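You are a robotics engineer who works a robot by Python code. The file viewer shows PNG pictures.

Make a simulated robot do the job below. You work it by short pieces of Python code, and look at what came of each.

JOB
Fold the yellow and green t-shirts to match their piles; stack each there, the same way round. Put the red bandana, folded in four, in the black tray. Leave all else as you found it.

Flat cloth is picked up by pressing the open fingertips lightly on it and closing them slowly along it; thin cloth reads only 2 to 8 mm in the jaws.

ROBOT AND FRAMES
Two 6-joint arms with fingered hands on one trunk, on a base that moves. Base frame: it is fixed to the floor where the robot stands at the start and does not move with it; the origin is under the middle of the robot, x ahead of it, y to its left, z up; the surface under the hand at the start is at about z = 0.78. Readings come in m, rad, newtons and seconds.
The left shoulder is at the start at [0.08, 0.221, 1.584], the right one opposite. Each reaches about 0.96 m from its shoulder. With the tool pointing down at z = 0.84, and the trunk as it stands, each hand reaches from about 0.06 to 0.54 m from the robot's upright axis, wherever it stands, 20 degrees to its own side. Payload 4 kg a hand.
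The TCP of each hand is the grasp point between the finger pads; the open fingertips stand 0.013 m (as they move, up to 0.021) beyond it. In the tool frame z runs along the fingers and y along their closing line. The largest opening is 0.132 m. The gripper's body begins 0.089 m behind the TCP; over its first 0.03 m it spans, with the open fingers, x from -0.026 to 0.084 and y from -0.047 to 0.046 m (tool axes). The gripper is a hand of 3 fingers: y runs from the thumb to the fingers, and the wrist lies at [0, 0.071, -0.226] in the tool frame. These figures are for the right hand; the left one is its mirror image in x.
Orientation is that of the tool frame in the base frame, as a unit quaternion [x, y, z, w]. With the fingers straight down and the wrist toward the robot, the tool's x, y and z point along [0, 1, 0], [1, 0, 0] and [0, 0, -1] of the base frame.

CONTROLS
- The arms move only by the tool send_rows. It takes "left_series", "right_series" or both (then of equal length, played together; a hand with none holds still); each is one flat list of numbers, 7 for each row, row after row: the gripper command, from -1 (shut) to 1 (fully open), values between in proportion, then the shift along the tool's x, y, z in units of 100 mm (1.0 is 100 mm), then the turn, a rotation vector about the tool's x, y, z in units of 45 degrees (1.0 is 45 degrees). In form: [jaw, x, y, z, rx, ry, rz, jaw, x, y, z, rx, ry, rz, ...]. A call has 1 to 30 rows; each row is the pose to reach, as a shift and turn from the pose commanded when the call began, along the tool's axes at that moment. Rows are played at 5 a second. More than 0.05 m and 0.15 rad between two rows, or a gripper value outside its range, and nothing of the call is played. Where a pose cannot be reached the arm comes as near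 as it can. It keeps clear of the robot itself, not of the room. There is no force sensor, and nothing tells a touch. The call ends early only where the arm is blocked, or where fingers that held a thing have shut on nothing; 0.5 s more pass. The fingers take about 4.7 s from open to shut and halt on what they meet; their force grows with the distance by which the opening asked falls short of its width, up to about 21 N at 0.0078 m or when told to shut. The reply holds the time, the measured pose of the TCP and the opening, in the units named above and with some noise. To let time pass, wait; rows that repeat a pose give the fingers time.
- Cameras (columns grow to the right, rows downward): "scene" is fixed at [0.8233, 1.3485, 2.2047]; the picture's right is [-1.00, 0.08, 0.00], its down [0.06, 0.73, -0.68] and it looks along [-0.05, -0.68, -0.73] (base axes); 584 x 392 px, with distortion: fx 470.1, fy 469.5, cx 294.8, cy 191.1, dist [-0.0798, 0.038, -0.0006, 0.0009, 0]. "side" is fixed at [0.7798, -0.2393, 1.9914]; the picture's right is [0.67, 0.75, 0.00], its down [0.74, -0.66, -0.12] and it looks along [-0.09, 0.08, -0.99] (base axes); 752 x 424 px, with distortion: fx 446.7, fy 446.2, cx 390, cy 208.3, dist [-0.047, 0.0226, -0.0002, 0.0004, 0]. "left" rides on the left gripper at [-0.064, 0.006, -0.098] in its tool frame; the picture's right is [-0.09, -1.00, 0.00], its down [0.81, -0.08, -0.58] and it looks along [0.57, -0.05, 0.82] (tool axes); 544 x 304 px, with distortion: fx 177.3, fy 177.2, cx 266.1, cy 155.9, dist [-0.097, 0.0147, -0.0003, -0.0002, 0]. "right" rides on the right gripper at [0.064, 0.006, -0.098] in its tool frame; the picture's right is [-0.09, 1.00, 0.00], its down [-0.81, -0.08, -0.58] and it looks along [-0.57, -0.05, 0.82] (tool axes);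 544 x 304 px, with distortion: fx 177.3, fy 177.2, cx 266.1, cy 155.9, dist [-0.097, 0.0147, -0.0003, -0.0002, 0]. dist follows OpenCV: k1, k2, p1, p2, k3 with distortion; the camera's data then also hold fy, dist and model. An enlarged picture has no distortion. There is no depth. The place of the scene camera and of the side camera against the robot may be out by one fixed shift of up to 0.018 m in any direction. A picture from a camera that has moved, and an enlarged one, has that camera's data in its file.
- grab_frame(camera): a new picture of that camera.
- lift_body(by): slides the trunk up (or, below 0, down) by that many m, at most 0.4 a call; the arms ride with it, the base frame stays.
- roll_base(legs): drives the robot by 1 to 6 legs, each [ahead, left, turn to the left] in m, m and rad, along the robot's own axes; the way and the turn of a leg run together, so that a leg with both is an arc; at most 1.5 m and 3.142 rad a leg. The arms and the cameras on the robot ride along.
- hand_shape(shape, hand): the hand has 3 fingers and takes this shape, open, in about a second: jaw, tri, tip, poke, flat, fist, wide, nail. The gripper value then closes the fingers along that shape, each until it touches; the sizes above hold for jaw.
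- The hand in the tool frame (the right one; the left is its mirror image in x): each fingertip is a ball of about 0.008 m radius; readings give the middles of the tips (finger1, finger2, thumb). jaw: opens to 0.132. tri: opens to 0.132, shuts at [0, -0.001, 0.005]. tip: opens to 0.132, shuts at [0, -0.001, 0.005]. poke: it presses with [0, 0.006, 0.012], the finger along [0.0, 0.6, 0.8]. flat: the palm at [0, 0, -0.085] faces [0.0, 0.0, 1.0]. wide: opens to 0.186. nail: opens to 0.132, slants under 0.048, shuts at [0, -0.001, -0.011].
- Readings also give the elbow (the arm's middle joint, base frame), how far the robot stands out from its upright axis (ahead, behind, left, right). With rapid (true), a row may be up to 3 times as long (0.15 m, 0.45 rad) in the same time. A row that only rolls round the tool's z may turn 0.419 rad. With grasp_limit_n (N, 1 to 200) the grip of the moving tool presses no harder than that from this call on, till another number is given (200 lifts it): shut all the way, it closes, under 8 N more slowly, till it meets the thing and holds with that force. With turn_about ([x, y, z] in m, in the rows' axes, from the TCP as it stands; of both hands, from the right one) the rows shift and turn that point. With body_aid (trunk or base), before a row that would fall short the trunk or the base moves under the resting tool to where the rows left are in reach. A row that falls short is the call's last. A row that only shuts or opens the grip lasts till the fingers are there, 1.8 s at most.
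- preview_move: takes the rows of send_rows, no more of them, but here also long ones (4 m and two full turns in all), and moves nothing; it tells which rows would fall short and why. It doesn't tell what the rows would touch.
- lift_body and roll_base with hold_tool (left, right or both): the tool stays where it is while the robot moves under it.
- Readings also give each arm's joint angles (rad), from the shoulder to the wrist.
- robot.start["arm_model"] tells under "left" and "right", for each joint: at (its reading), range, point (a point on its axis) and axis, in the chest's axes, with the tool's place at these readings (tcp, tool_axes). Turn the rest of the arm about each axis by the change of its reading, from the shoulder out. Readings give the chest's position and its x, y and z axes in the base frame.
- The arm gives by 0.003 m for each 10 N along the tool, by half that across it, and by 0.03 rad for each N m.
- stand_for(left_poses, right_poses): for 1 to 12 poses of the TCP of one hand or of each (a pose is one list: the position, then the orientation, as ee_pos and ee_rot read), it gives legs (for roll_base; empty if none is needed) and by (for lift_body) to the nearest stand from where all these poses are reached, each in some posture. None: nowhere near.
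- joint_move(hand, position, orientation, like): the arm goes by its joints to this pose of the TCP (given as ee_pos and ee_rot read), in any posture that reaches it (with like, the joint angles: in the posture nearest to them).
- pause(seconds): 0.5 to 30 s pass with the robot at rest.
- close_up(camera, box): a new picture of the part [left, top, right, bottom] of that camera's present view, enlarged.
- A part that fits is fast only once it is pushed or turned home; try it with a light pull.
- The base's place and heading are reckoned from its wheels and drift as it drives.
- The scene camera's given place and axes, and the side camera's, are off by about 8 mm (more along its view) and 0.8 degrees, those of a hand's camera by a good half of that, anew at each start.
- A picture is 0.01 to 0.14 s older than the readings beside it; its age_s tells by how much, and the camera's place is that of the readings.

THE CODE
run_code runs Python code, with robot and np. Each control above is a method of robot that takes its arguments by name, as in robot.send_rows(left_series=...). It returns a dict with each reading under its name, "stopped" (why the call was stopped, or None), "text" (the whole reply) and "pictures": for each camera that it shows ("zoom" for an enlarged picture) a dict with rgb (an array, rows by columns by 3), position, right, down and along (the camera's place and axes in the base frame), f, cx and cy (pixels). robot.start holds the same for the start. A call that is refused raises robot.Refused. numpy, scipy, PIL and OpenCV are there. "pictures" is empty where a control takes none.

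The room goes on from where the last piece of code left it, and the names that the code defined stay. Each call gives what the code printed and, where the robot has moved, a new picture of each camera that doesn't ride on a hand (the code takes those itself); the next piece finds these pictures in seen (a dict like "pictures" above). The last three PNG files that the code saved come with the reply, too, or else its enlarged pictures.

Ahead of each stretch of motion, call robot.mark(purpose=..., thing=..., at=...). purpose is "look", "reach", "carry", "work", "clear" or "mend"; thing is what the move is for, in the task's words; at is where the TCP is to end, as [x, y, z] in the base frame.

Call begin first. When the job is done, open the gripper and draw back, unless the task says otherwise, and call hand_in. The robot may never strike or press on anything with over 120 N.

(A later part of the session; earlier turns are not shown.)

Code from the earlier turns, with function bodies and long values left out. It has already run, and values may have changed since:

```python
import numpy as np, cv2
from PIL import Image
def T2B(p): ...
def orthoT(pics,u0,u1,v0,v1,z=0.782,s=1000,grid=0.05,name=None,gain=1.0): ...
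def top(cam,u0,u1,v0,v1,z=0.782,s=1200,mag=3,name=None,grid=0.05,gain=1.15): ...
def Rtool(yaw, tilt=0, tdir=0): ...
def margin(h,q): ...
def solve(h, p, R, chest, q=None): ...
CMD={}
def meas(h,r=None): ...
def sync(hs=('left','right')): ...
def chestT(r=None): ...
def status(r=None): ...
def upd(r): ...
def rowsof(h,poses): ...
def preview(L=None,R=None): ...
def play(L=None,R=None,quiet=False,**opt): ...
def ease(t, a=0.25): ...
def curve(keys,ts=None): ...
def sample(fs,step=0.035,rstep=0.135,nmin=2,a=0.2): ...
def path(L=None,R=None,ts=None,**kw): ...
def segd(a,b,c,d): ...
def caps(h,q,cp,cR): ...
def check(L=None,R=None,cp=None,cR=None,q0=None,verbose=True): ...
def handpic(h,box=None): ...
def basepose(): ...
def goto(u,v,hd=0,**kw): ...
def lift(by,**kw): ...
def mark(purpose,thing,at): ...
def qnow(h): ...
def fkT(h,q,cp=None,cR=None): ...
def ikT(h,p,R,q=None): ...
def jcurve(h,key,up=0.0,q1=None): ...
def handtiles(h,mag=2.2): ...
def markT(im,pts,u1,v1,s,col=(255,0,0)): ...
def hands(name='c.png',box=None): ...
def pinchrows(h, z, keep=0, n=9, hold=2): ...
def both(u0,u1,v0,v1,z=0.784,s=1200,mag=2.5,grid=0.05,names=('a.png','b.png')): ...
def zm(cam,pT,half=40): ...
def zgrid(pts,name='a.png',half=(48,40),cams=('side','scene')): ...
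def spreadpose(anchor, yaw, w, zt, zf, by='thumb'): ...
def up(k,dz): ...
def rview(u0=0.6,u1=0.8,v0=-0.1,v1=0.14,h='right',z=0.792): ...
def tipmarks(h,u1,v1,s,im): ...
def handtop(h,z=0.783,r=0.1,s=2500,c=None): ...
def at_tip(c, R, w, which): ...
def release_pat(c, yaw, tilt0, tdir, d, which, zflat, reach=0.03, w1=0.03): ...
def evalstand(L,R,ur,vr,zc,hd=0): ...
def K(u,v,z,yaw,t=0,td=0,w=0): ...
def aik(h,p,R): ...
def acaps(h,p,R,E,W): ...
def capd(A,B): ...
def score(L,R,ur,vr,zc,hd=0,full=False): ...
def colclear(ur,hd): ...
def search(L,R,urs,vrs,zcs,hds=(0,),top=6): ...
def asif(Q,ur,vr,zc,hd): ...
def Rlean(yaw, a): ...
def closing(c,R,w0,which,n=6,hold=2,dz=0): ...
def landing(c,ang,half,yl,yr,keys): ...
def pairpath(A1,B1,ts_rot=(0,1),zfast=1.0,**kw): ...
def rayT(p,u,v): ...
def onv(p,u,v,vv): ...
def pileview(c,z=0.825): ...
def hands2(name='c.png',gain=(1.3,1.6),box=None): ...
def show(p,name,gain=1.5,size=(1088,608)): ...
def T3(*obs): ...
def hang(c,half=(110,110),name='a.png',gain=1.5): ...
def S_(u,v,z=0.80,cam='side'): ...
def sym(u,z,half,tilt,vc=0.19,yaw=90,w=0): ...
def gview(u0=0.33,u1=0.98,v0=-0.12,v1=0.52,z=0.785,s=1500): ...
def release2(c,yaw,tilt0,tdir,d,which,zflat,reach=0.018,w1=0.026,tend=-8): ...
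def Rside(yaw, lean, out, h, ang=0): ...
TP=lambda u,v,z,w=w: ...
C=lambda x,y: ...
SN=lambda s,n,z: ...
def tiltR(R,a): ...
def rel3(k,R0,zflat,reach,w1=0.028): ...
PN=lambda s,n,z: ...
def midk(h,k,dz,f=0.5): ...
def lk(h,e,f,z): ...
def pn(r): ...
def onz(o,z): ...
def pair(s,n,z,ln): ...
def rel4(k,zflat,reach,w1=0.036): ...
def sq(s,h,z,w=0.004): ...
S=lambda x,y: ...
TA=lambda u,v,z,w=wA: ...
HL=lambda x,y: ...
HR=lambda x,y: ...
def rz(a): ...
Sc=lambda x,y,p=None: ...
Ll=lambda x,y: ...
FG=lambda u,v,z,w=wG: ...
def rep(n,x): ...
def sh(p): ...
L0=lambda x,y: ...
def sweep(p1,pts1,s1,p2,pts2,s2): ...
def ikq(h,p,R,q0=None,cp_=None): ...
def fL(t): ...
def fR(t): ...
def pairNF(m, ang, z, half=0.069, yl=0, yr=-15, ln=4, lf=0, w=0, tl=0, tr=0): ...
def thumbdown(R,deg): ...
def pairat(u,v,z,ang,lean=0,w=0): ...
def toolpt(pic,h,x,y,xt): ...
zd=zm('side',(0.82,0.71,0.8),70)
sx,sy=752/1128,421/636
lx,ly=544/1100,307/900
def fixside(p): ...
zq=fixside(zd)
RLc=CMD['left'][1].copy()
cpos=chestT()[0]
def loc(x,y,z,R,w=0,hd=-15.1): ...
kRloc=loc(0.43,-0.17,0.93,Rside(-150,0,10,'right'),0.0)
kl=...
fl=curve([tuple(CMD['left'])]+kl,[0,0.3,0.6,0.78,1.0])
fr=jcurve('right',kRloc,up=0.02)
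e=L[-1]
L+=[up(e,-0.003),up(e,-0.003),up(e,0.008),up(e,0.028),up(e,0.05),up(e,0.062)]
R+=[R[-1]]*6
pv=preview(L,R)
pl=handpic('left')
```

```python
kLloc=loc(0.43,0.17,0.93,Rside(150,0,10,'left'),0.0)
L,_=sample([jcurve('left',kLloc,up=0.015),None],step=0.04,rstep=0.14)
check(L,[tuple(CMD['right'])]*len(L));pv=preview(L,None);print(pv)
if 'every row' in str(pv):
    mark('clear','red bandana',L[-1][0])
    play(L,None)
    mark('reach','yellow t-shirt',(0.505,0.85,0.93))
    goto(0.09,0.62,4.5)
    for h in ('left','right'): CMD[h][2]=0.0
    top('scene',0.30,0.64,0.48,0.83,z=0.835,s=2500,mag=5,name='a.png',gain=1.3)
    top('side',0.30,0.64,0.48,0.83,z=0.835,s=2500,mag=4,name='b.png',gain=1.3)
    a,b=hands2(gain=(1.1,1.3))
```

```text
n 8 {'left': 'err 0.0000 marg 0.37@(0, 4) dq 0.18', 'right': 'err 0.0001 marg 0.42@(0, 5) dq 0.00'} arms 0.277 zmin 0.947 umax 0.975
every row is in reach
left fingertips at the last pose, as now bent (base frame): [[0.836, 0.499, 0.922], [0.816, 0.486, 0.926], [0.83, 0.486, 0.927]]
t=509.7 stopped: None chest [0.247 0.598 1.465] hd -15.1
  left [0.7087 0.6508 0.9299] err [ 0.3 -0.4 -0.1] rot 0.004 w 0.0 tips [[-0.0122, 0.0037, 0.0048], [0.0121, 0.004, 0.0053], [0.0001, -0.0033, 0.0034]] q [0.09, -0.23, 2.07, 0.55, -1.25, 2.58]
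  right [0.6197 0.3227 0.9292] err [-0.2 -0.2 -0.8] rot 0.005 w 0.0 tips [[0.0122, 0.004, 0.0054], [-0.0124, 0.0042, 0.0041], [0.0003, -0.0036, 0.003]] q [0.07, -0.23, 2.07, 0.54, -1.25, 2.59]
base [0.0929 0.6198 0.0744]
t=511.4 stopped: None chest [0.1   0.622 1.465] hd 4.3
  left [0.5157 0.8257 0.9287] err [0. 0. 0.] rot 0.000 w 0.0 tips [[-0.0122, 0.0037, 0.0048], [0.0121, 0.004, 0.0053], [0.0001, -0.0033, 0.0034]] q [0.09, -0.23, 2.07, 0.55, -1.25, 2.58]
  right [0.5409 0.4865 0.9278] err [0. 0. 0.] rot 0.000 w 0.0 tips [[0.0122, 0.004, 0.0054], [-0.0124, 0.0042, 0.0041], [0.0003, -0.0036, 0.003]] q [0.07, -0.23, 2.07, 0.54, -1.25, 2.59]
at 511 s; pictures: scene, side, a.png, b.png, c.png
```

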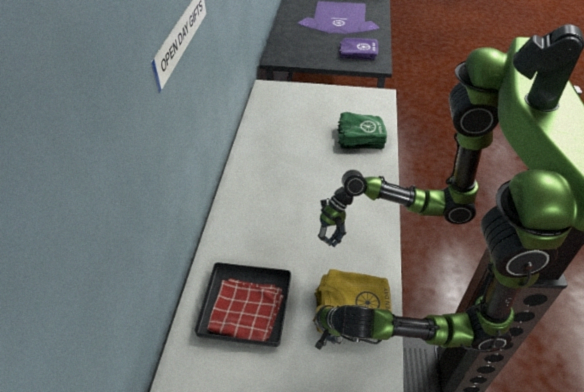

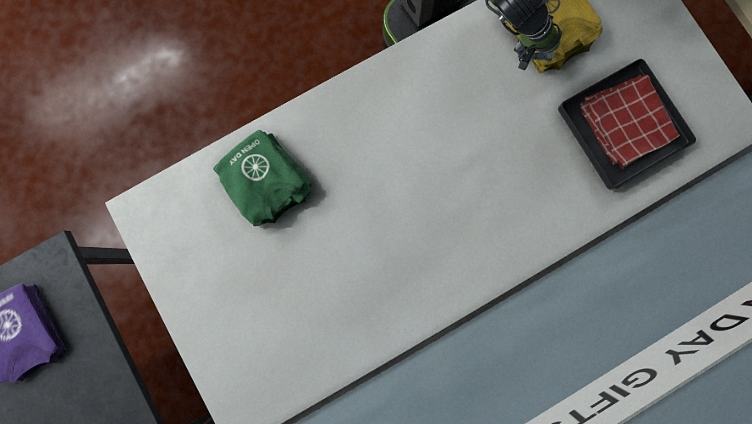

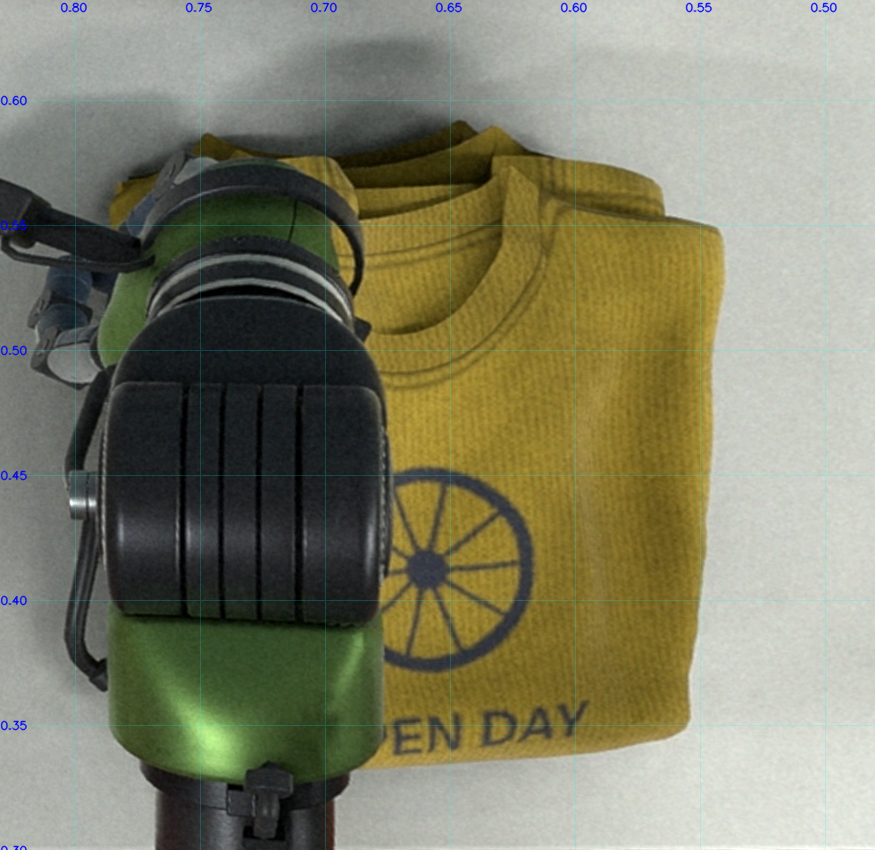

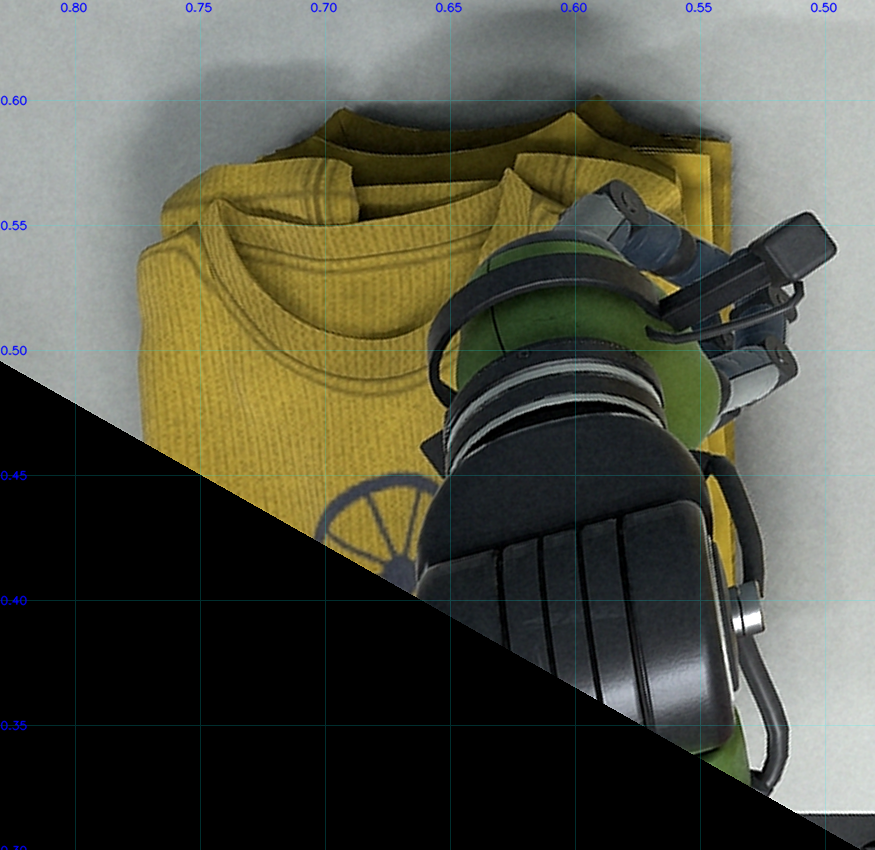

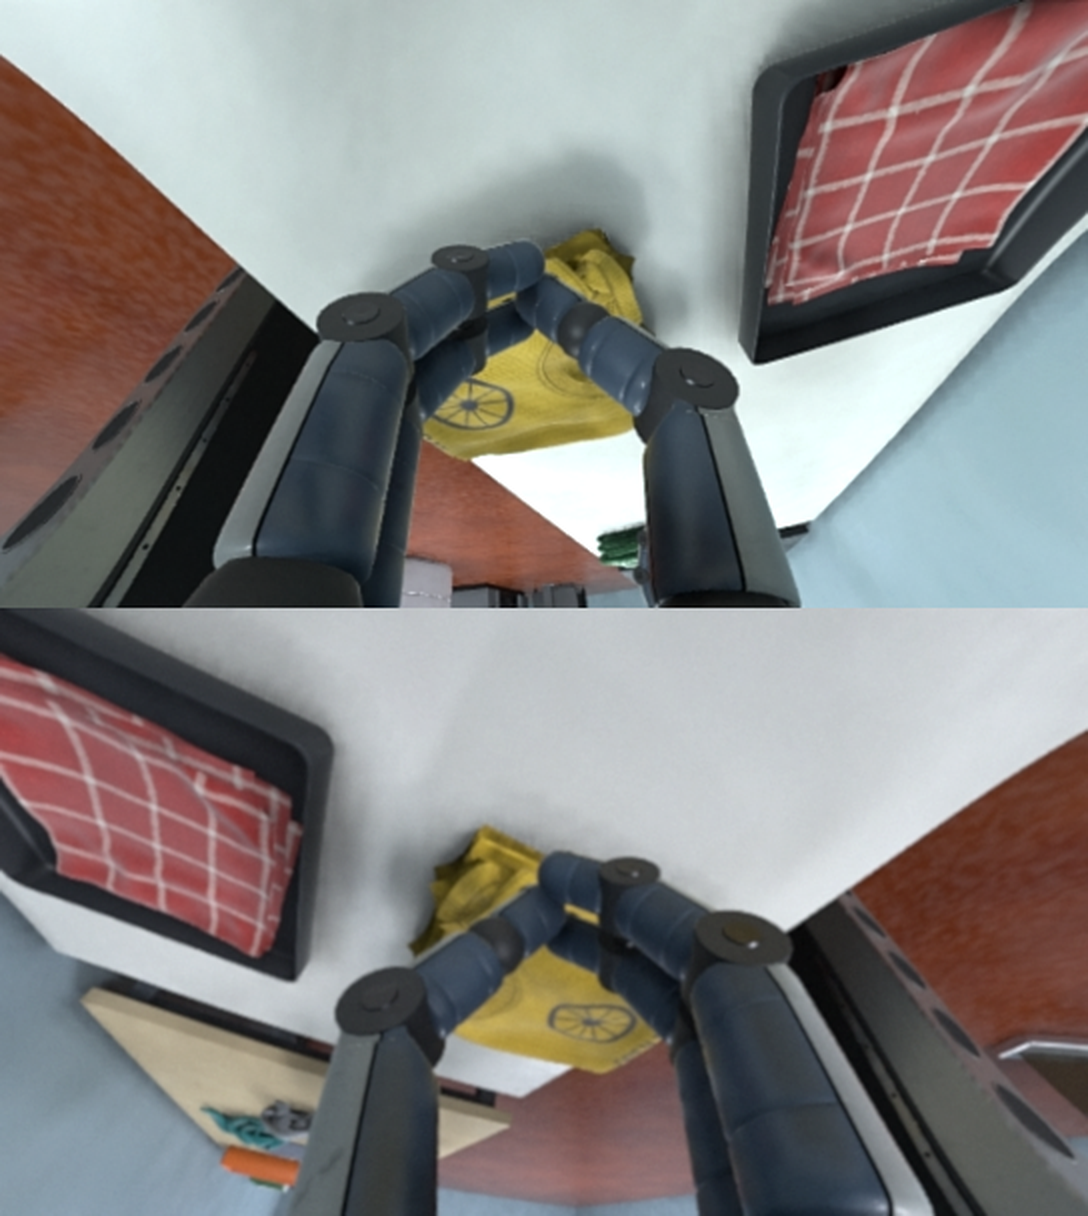

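```python
for h,nm in (('left','a.png'),('right','b.png')):
    Image.fromarray(np.asarray(orthoT(handtiles(h,2.6),0.30,0.76,0.48,0.88,z=0.816 ,s=2000,grid=0.02,gain=1.2))).save(nm)
Image.fromarray(np.hstack([np.asarray(orthoT(handtiles(h,2.6),0.30,0.62,0.5,0.8,z=0.842 ,s=2000,grid=0.02,gain=1.2)) for h in ('left','right')])).save('c.png')
```

```text
at 511 s; pictures: a.png, b.png, c.png
```

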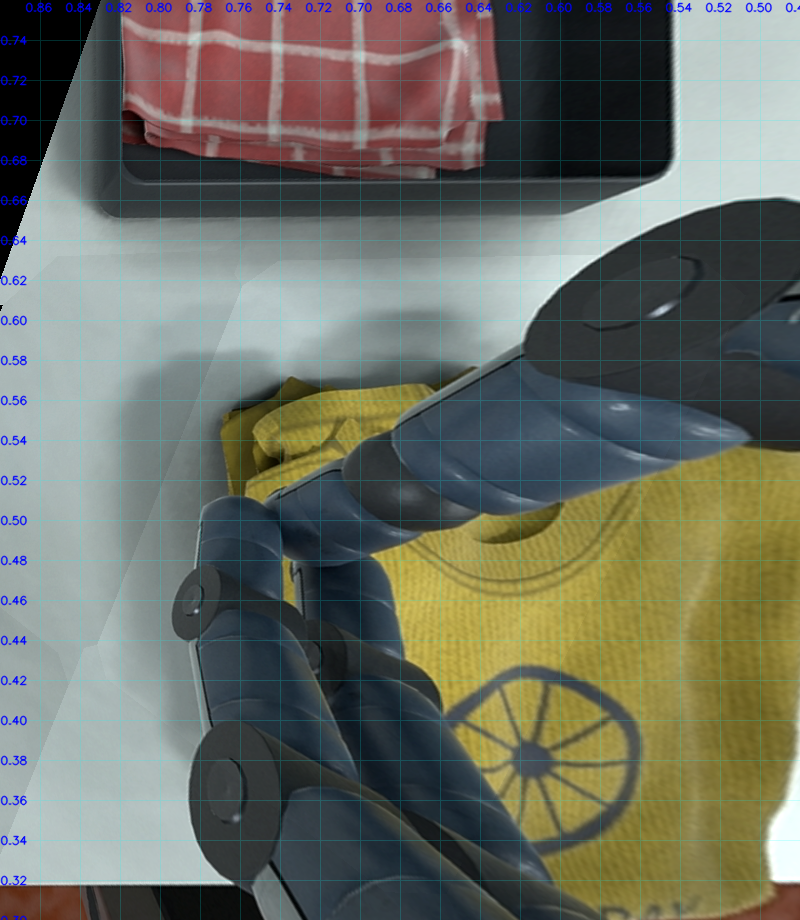

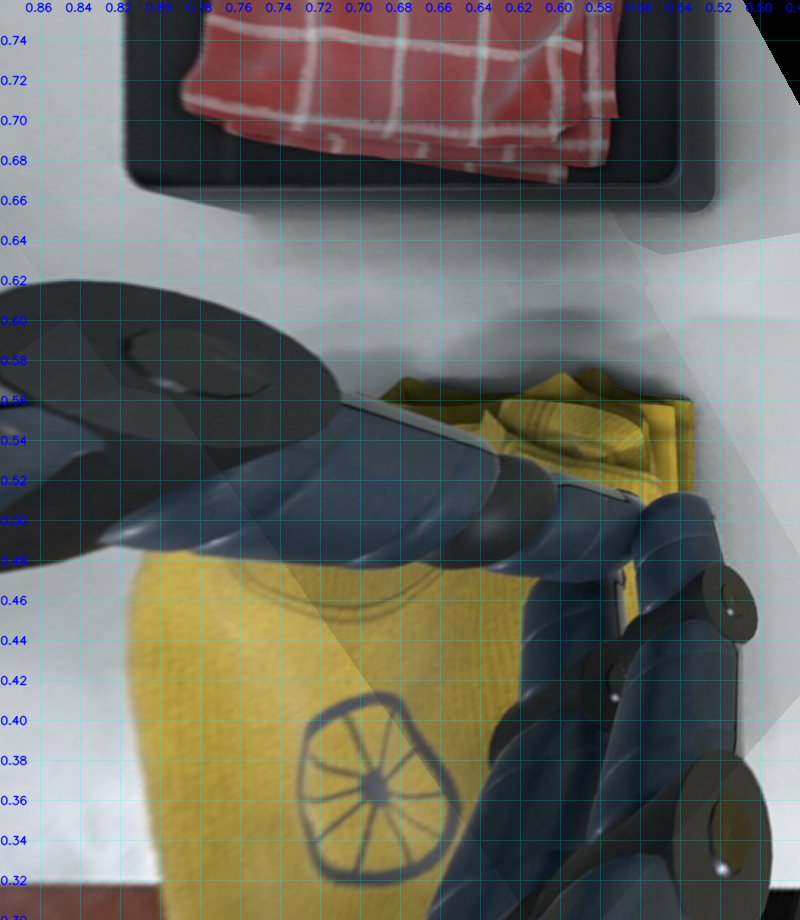

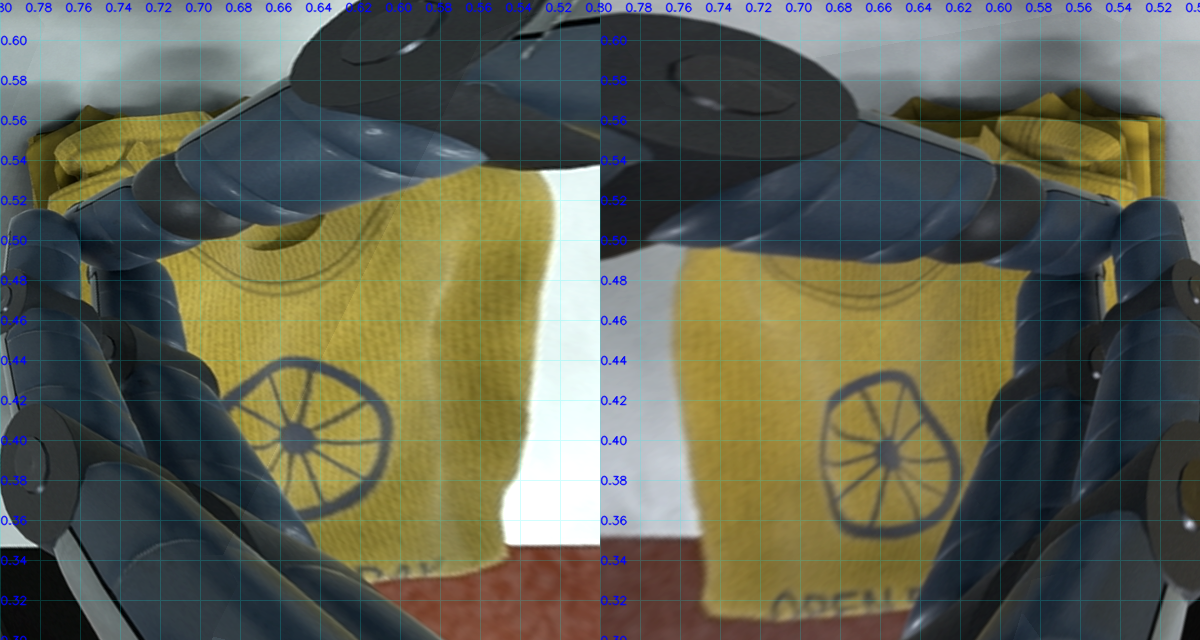

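```python
RYl=rz(4.3)@Rside(155,0,10,'left');RYr=rz(4.3)@Rside(-155,0,10,'right')
cY=np.array([0.495,0.649]);nY=np.array([-np.sin(np.radians(2)),np.cos(np.radians(2))])
def ky(n,z): return (np.r_[cY+n*nY,z],RYl,0.0),(np.r_[cY-n*nY,z],RYr,0.0)
P=[ky(0.158,0.87),ky(0.142,0.839),ky(0.125,0.836),ky(0.103,0.836)]
L,R=path(L=[p[0] for p in P],R=[p[1] for p in P],ts=[0,0.3,0.55,0.75,1.05],step=0.018)
L+=[L[-1]];R+=[R[-1]]
P=[ky(0.108,0.836),ky(0.12,0.836),ky(0.136,0.84),ky(0.152,0.852),ky(0.165,0.872),ky(0.174,0.897),ky(0.178,0.917),ky(0.18,0.928)]
L2=[p[0] for p in P];R2=[p[1] for p in P]
check(L+L2,R+R2);pv=preview(L+L2,R+R2);print(pv,len(L+L2))
if 'every row' in str(pv):
    mark('work','yellow t-shirt',L[-1][0]);play(L,R)
    mark('clear','yellow t-shirt',L2[-1][0]);play(L2,R2)
    top('scene',0.30,0.64,0.48,0.83,z=0.835,s=2500,mag=5,name='a.png',gain=1.3)
    top('side',0.30,0.64,0.48,0.83,z=0.835,s=2500,mag=4,name='b.png',gain=1.3)
    Image.fromarray(np.hstack([np.asarray(orthoT(handtiles(h,2.6),0.30,0.62,0.5,0.8,z=0.842 ,s=2000,grid=0.02,gain=1.2)) for h in ('left','right')])).save('c.png')
```

```text
n 27 {'left': 'err 0.0001 marg 0.18@(17, 5) dq 0.08', 'right': 'err 0.0001 marg 0.22@(17, 5) dq 0.08'} arms 0.143 zmin 0.914 umax 0.596
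every row is in reach
left fingertips at the last pose, as now bent (base frame): [[0.65, 0.722, 0.922], [0.637, 0.702, 0.926], [0.651, 0.708, 0.926]]
right fingertips at the last pose, as now bent (base frame): [[0.585, 0.345, 0.922], [0.578, 0.367, 0.927], [0.589, 0.358, 0.927]] 27
t=516.1 stopped: None chest [0.095 0.622 1.465] hd 4.3
  left [0.4886 0.753  0.8369] err [-2.8  1.1  0.9] rot 0.009 w 0.0 tips [[-0.0123, 0.0003, 0.0045], [0.0118, 0.0011, 0.0043], [0.0003, -0.0019, 0.0022]] q [-0.19, -0.31, 1.87, 0.39, -0.85, 2.8]
  right [0.496  0.5464 0.8373] err [-2.6  0.3  1.3] rot 0.004 w 0.0 tips [[0.0117, 0.0018, 0.0035], [-0.0117, 0.0019, 0.0045], [-0.0002, 0.0, 0.0018]] q [-0.19, -0.33, 1.89, 0.39, -0.85, 2.8]
t=518.3 stopped: None chest [0.095 0.622 1.465] hd 4.3
  left [0.4853 0.8302 0.9291] err [-3.4  1.3  1.1] rot 0.009 w 0.0 tips [[-0.0125, 0.0042, 0.0048], [0.0125, 0.0036, 0.005], [-0.0005, -0.0053, 0.0028]] q [0.11, -0.31, 2.14, 0.52, -1.22, 2.63]
  right [0.4988 0.4701 0.9296] err [-2.5  1.   1.6] rot 0.004 w 0.0 tips [[0.0123, 0.0036, 0.0038], [-0.012, 0.004, 0.0048], [-0.0002, -0.0046, 0.002]] q [0.12, -0.35, 2.17, 0.52, -1.22, 2.62]
at 519 s; pictures: scene, side, a.png, b.png, c.png
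```

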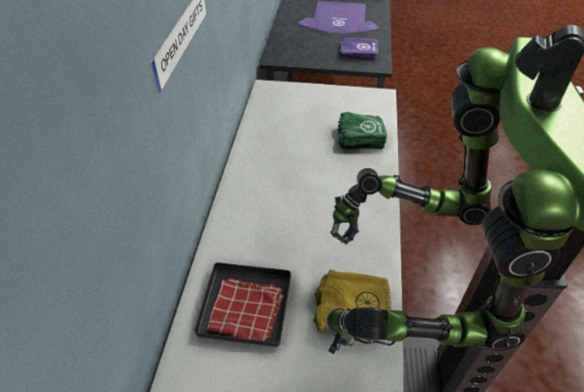

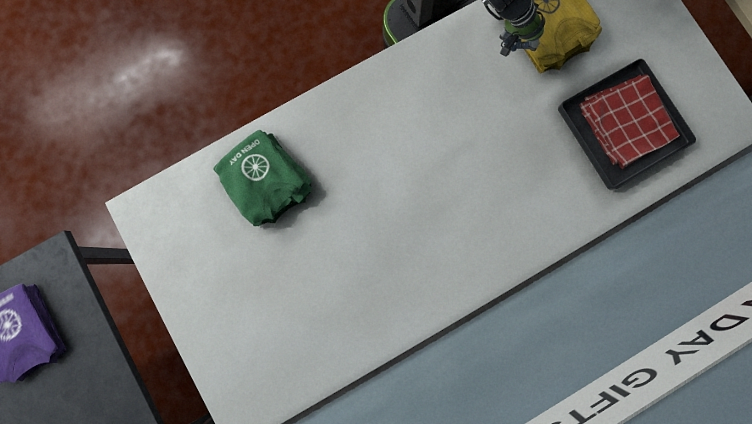

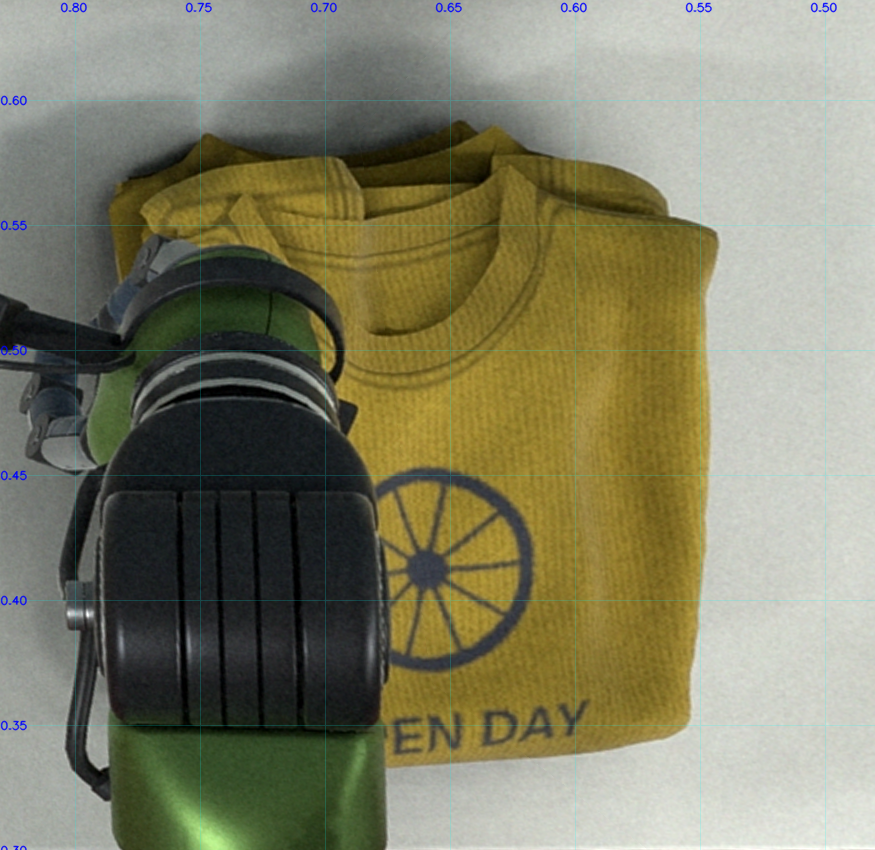

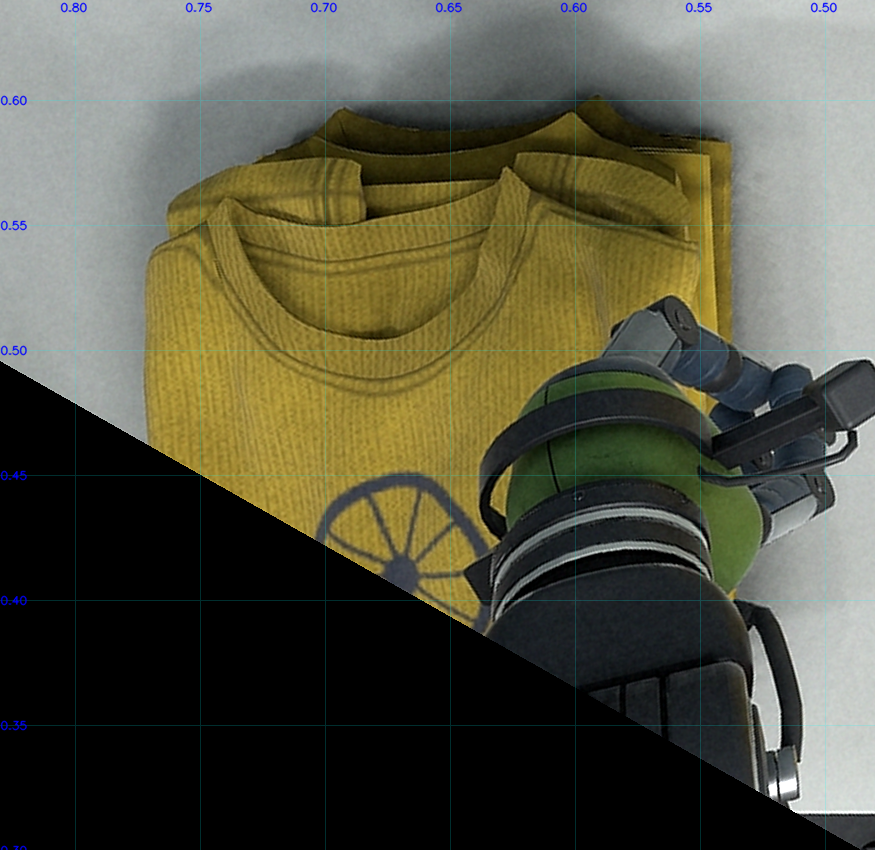

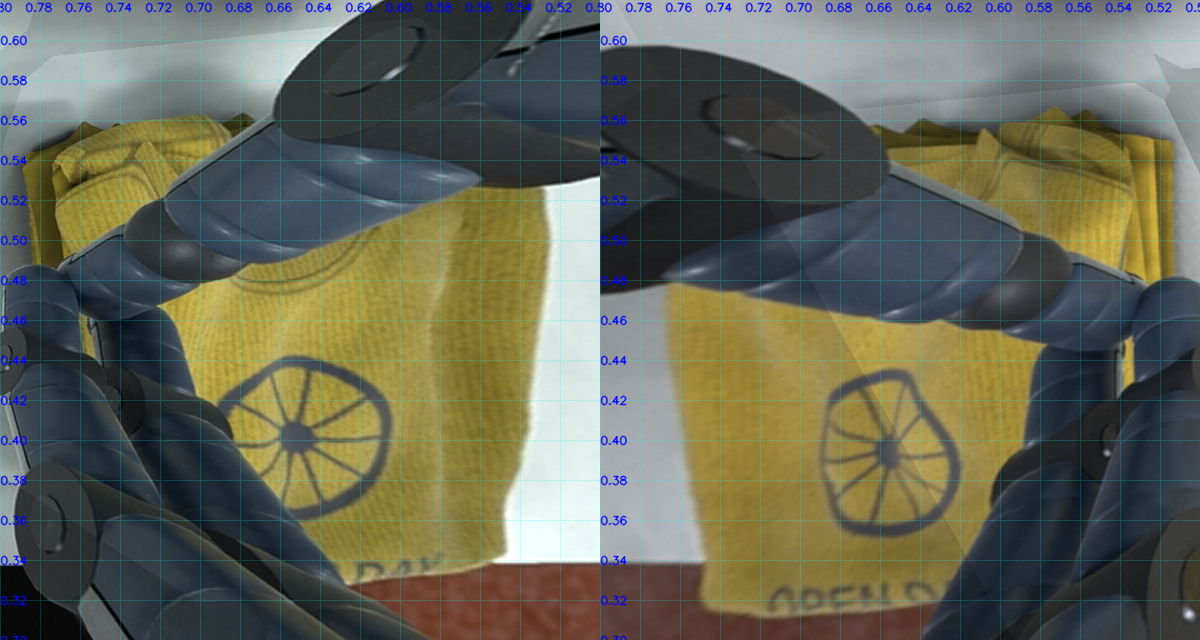

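```python
kL=(np.array([0.47,0.95,0.99]),rz(4.3)@Rtool(120,18,0),0.08);kR=(np.array([0.52,0.33,0.99]),rz(4.3)@Rtool(-120,18,0),0.08)
L,R=path(L=[kL],R=[kR],step=0.02,nmin=12)
check(L,R);pv=preview(L,R);print(pv)
if 'every row' in str(pv):
    mark('clear','yellow t-shirt',kL[0]);play(L,R)
    zs=hang((0.64,0.68,0.82),half=(110,110),name='a.png',gain=1.3)
    zg=zm('scene',(0.46,-0.257,0.83),40);show(zg,'b.png',1.3,(1168,784))
    top('side',0.30,0.64,-0.43,-0.08,z=0.84,s=2500,mag=4,name='c.png',gain=1.3)
```

```text
n 12 {'left': 'err 0.0001 marg 0.30@(11, 2) dq 0.11', 'right': 'err 0.0002 marg 0.28@(11, 4) dq 0.11'} arms 0.253 zmin 1.008 umax 0.563
every row is in reach
left fingertips at the last pose, as now bent (base frame): [[0.665, 0.841, 0.989], [0.643, 0.832, 0.982], [0.656, 0.829, 0.988]]
right fingertips at the last pose, as now bent (base frame): [[0.582, 0.206, 0.99], [0.564, 0.22, 0.984], [0.577, 0.219, 0.99]]
t=521.6 stopped: None chest [0.095 0.622 1.465] hd 4.3
  left [0.4666 0.9512 0.9905] err [-3.4  1.2  0.5] rot 0.007 w 0.0796 tips [[-0.0127, 0.0479, 0.0058], [0.012, 0.0471, 0.0053], [-0.0006, -0.0488, 0.0041]] q [0.59, -0.3, 2.27, 0.88, -1.68, 1.64]
  right [0.5168 0.331  0.9916] err [-3.2  1.   1.6] rot 0.004 w 0.0806 tips [[0.0119, 0.0476, 0.0065], [-0.012, 0.047, 0.0066], [0.0001, -0.0472, 0.0038]] q [0.64, -0.26, 2.24, 0.9, -1.73, 1.62]
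at 522 s; pictures: scene, side, a.png, b.png, c.png
```

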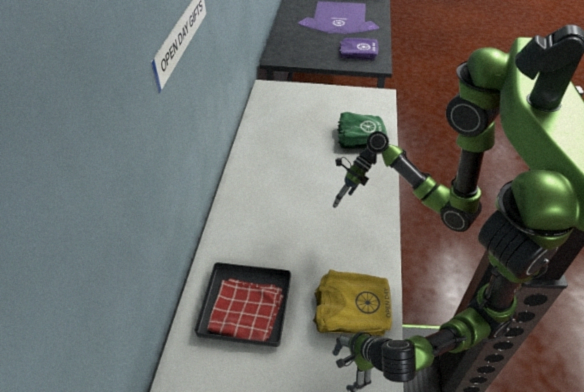

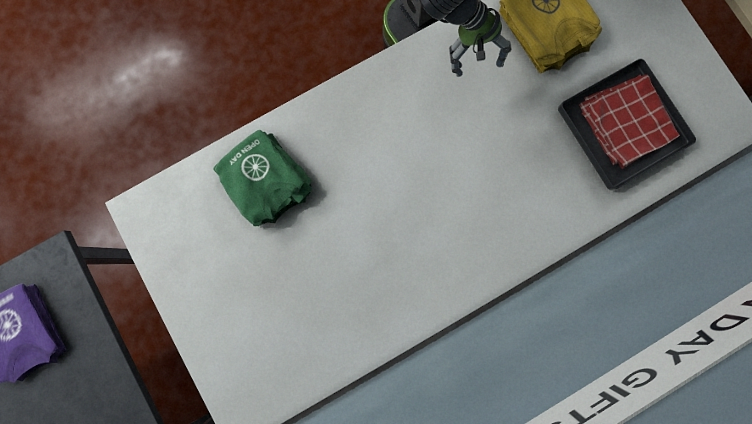

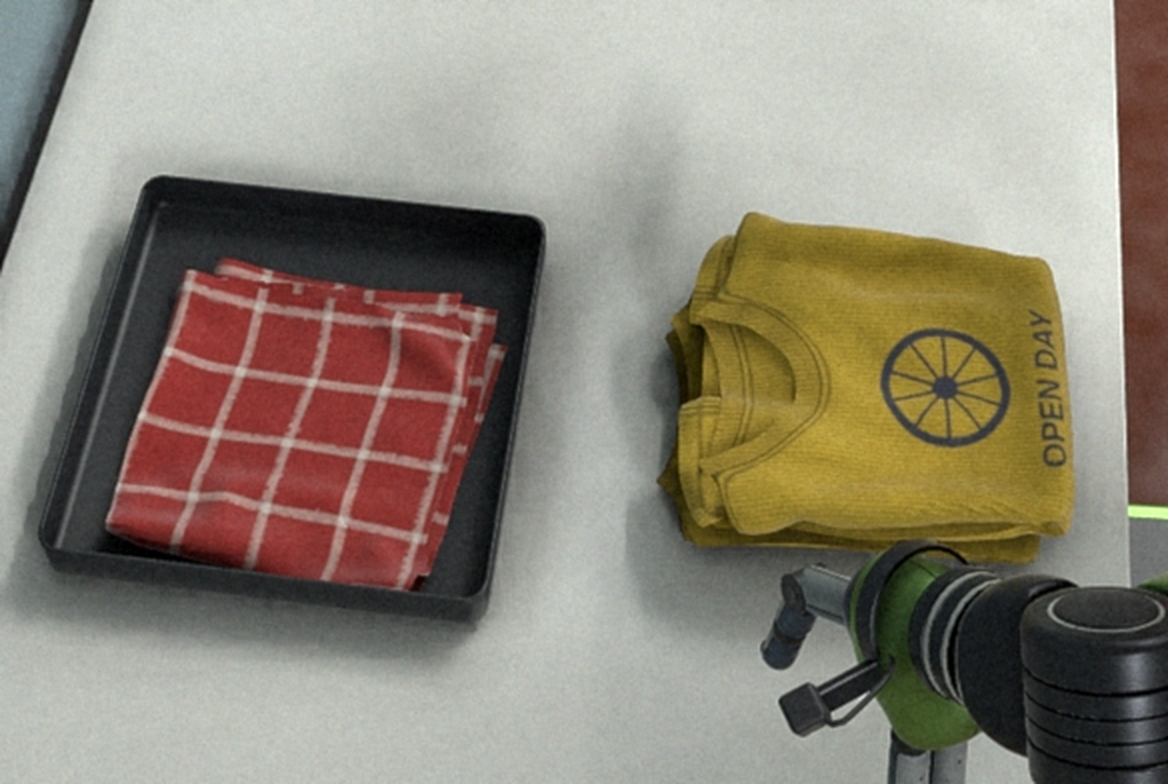

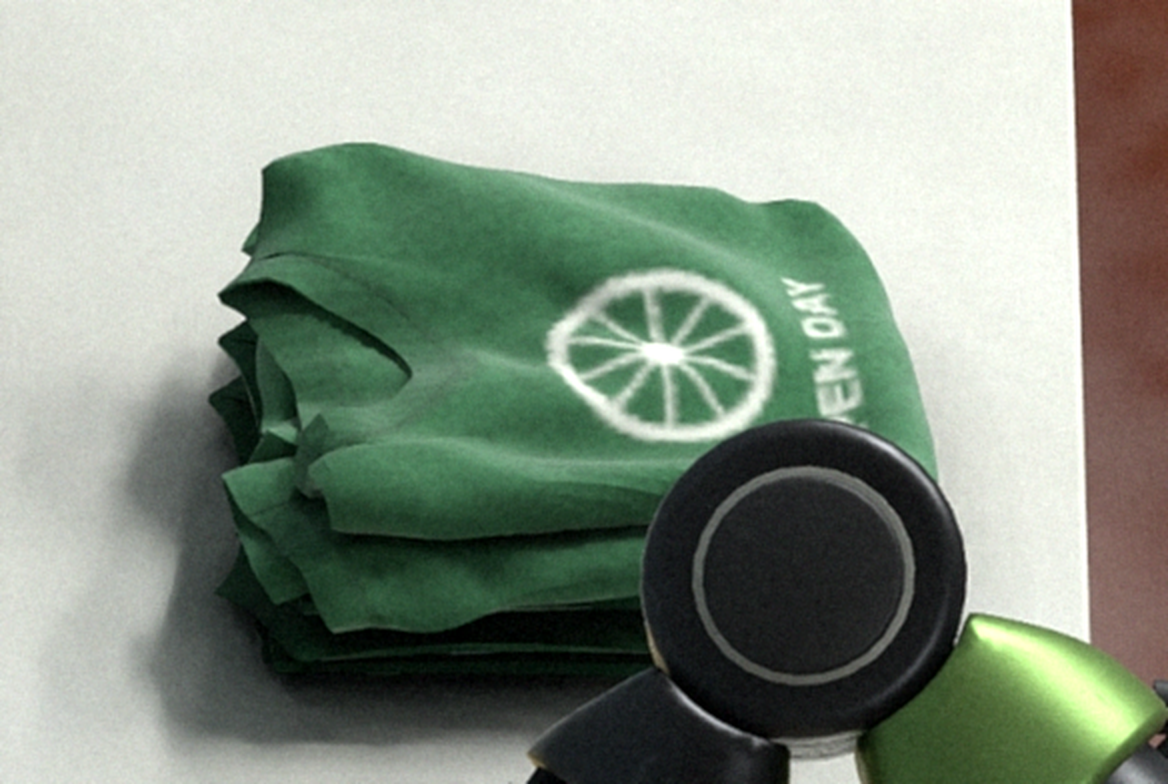

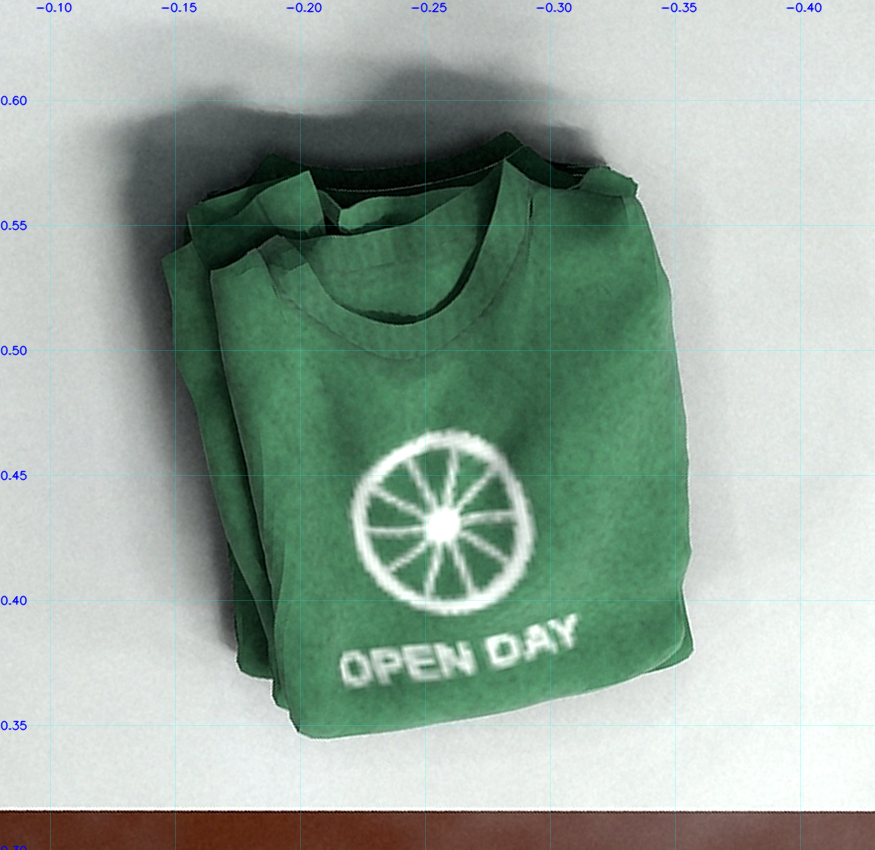

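```python
st=robot.start['pictures']
for cam,nm in (('scene','a.png'),('side','b.png')):
    now=robot.grab_frame(camera=cam)['pictures'][cam]['rgb']
    im=np.vstack([st[cam]['rgb'],now]).astype(np.uint8)
    Image.fromarray(im).resize((int(im.shape[1]*1.5),int(im.shape[0]*1.5)),Image.LANCZOS).save(nm)
```

```text
at 522 s; pictures: a.png, b.png
```

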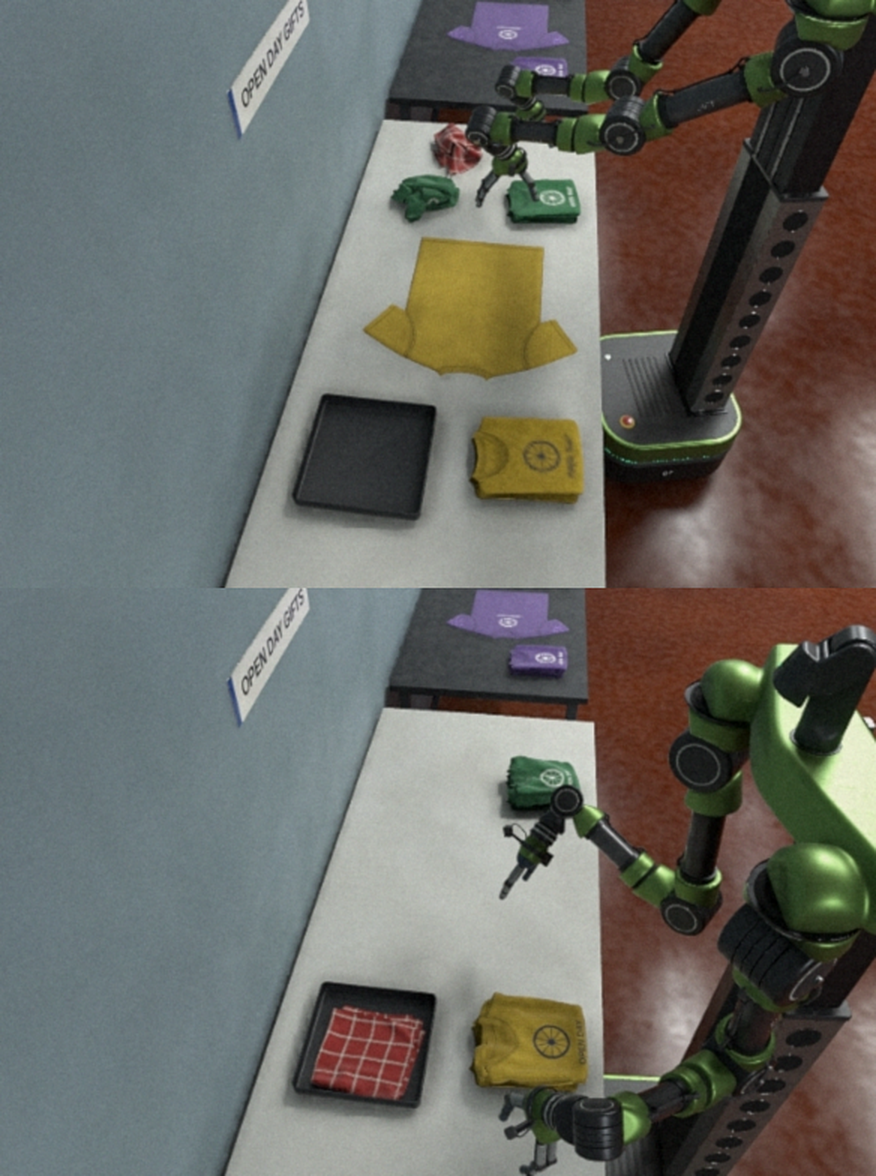

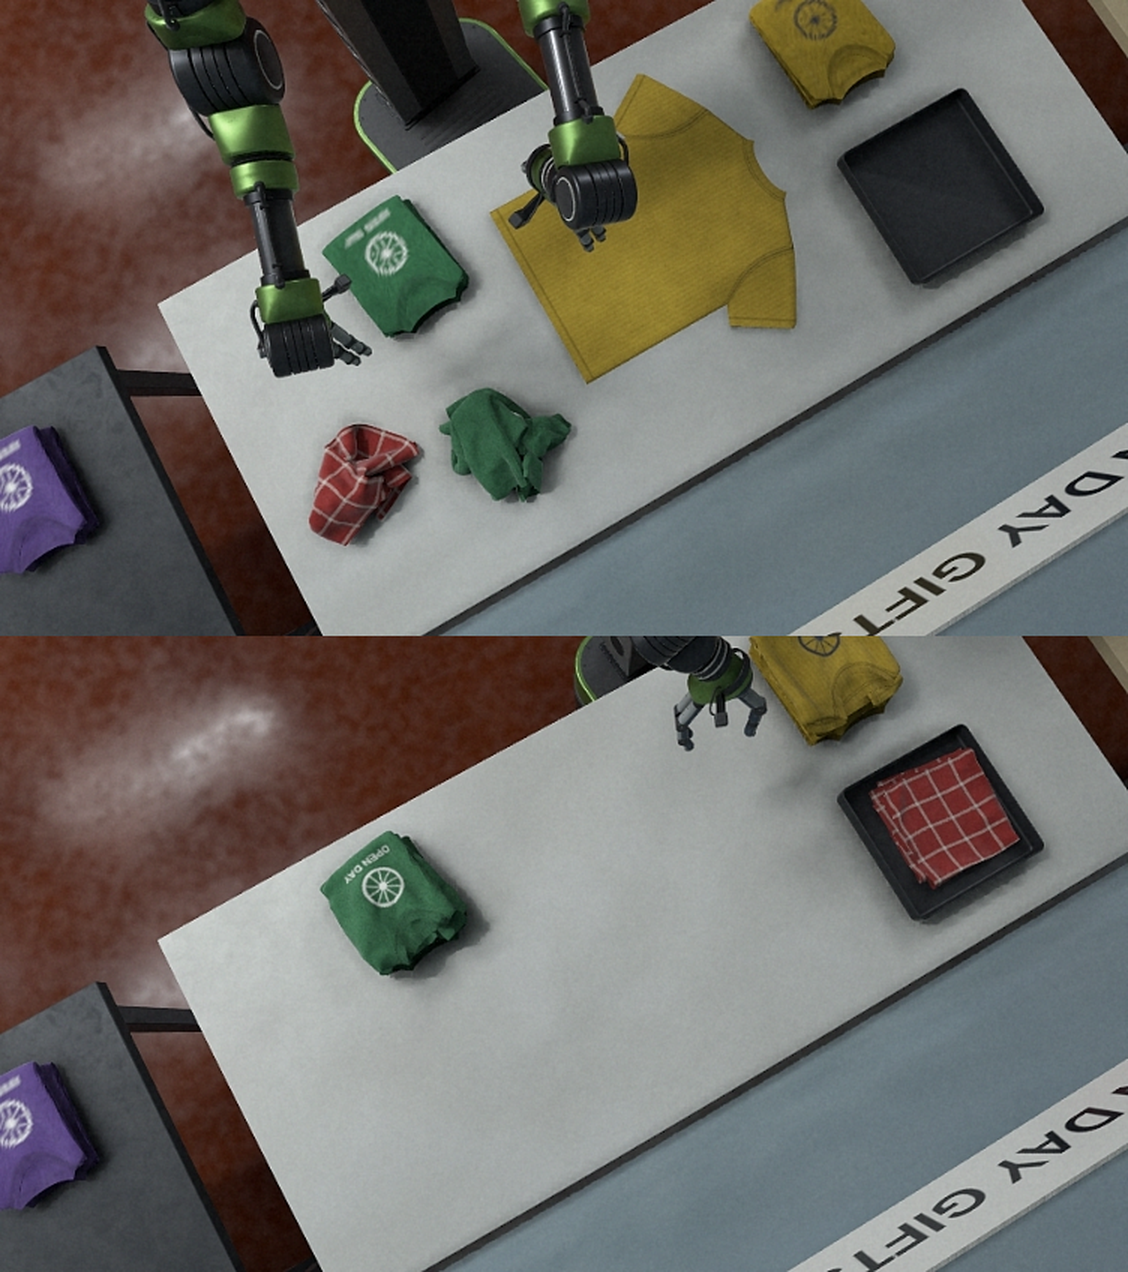

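Request:
hand_in()

```text
Handed in.
```

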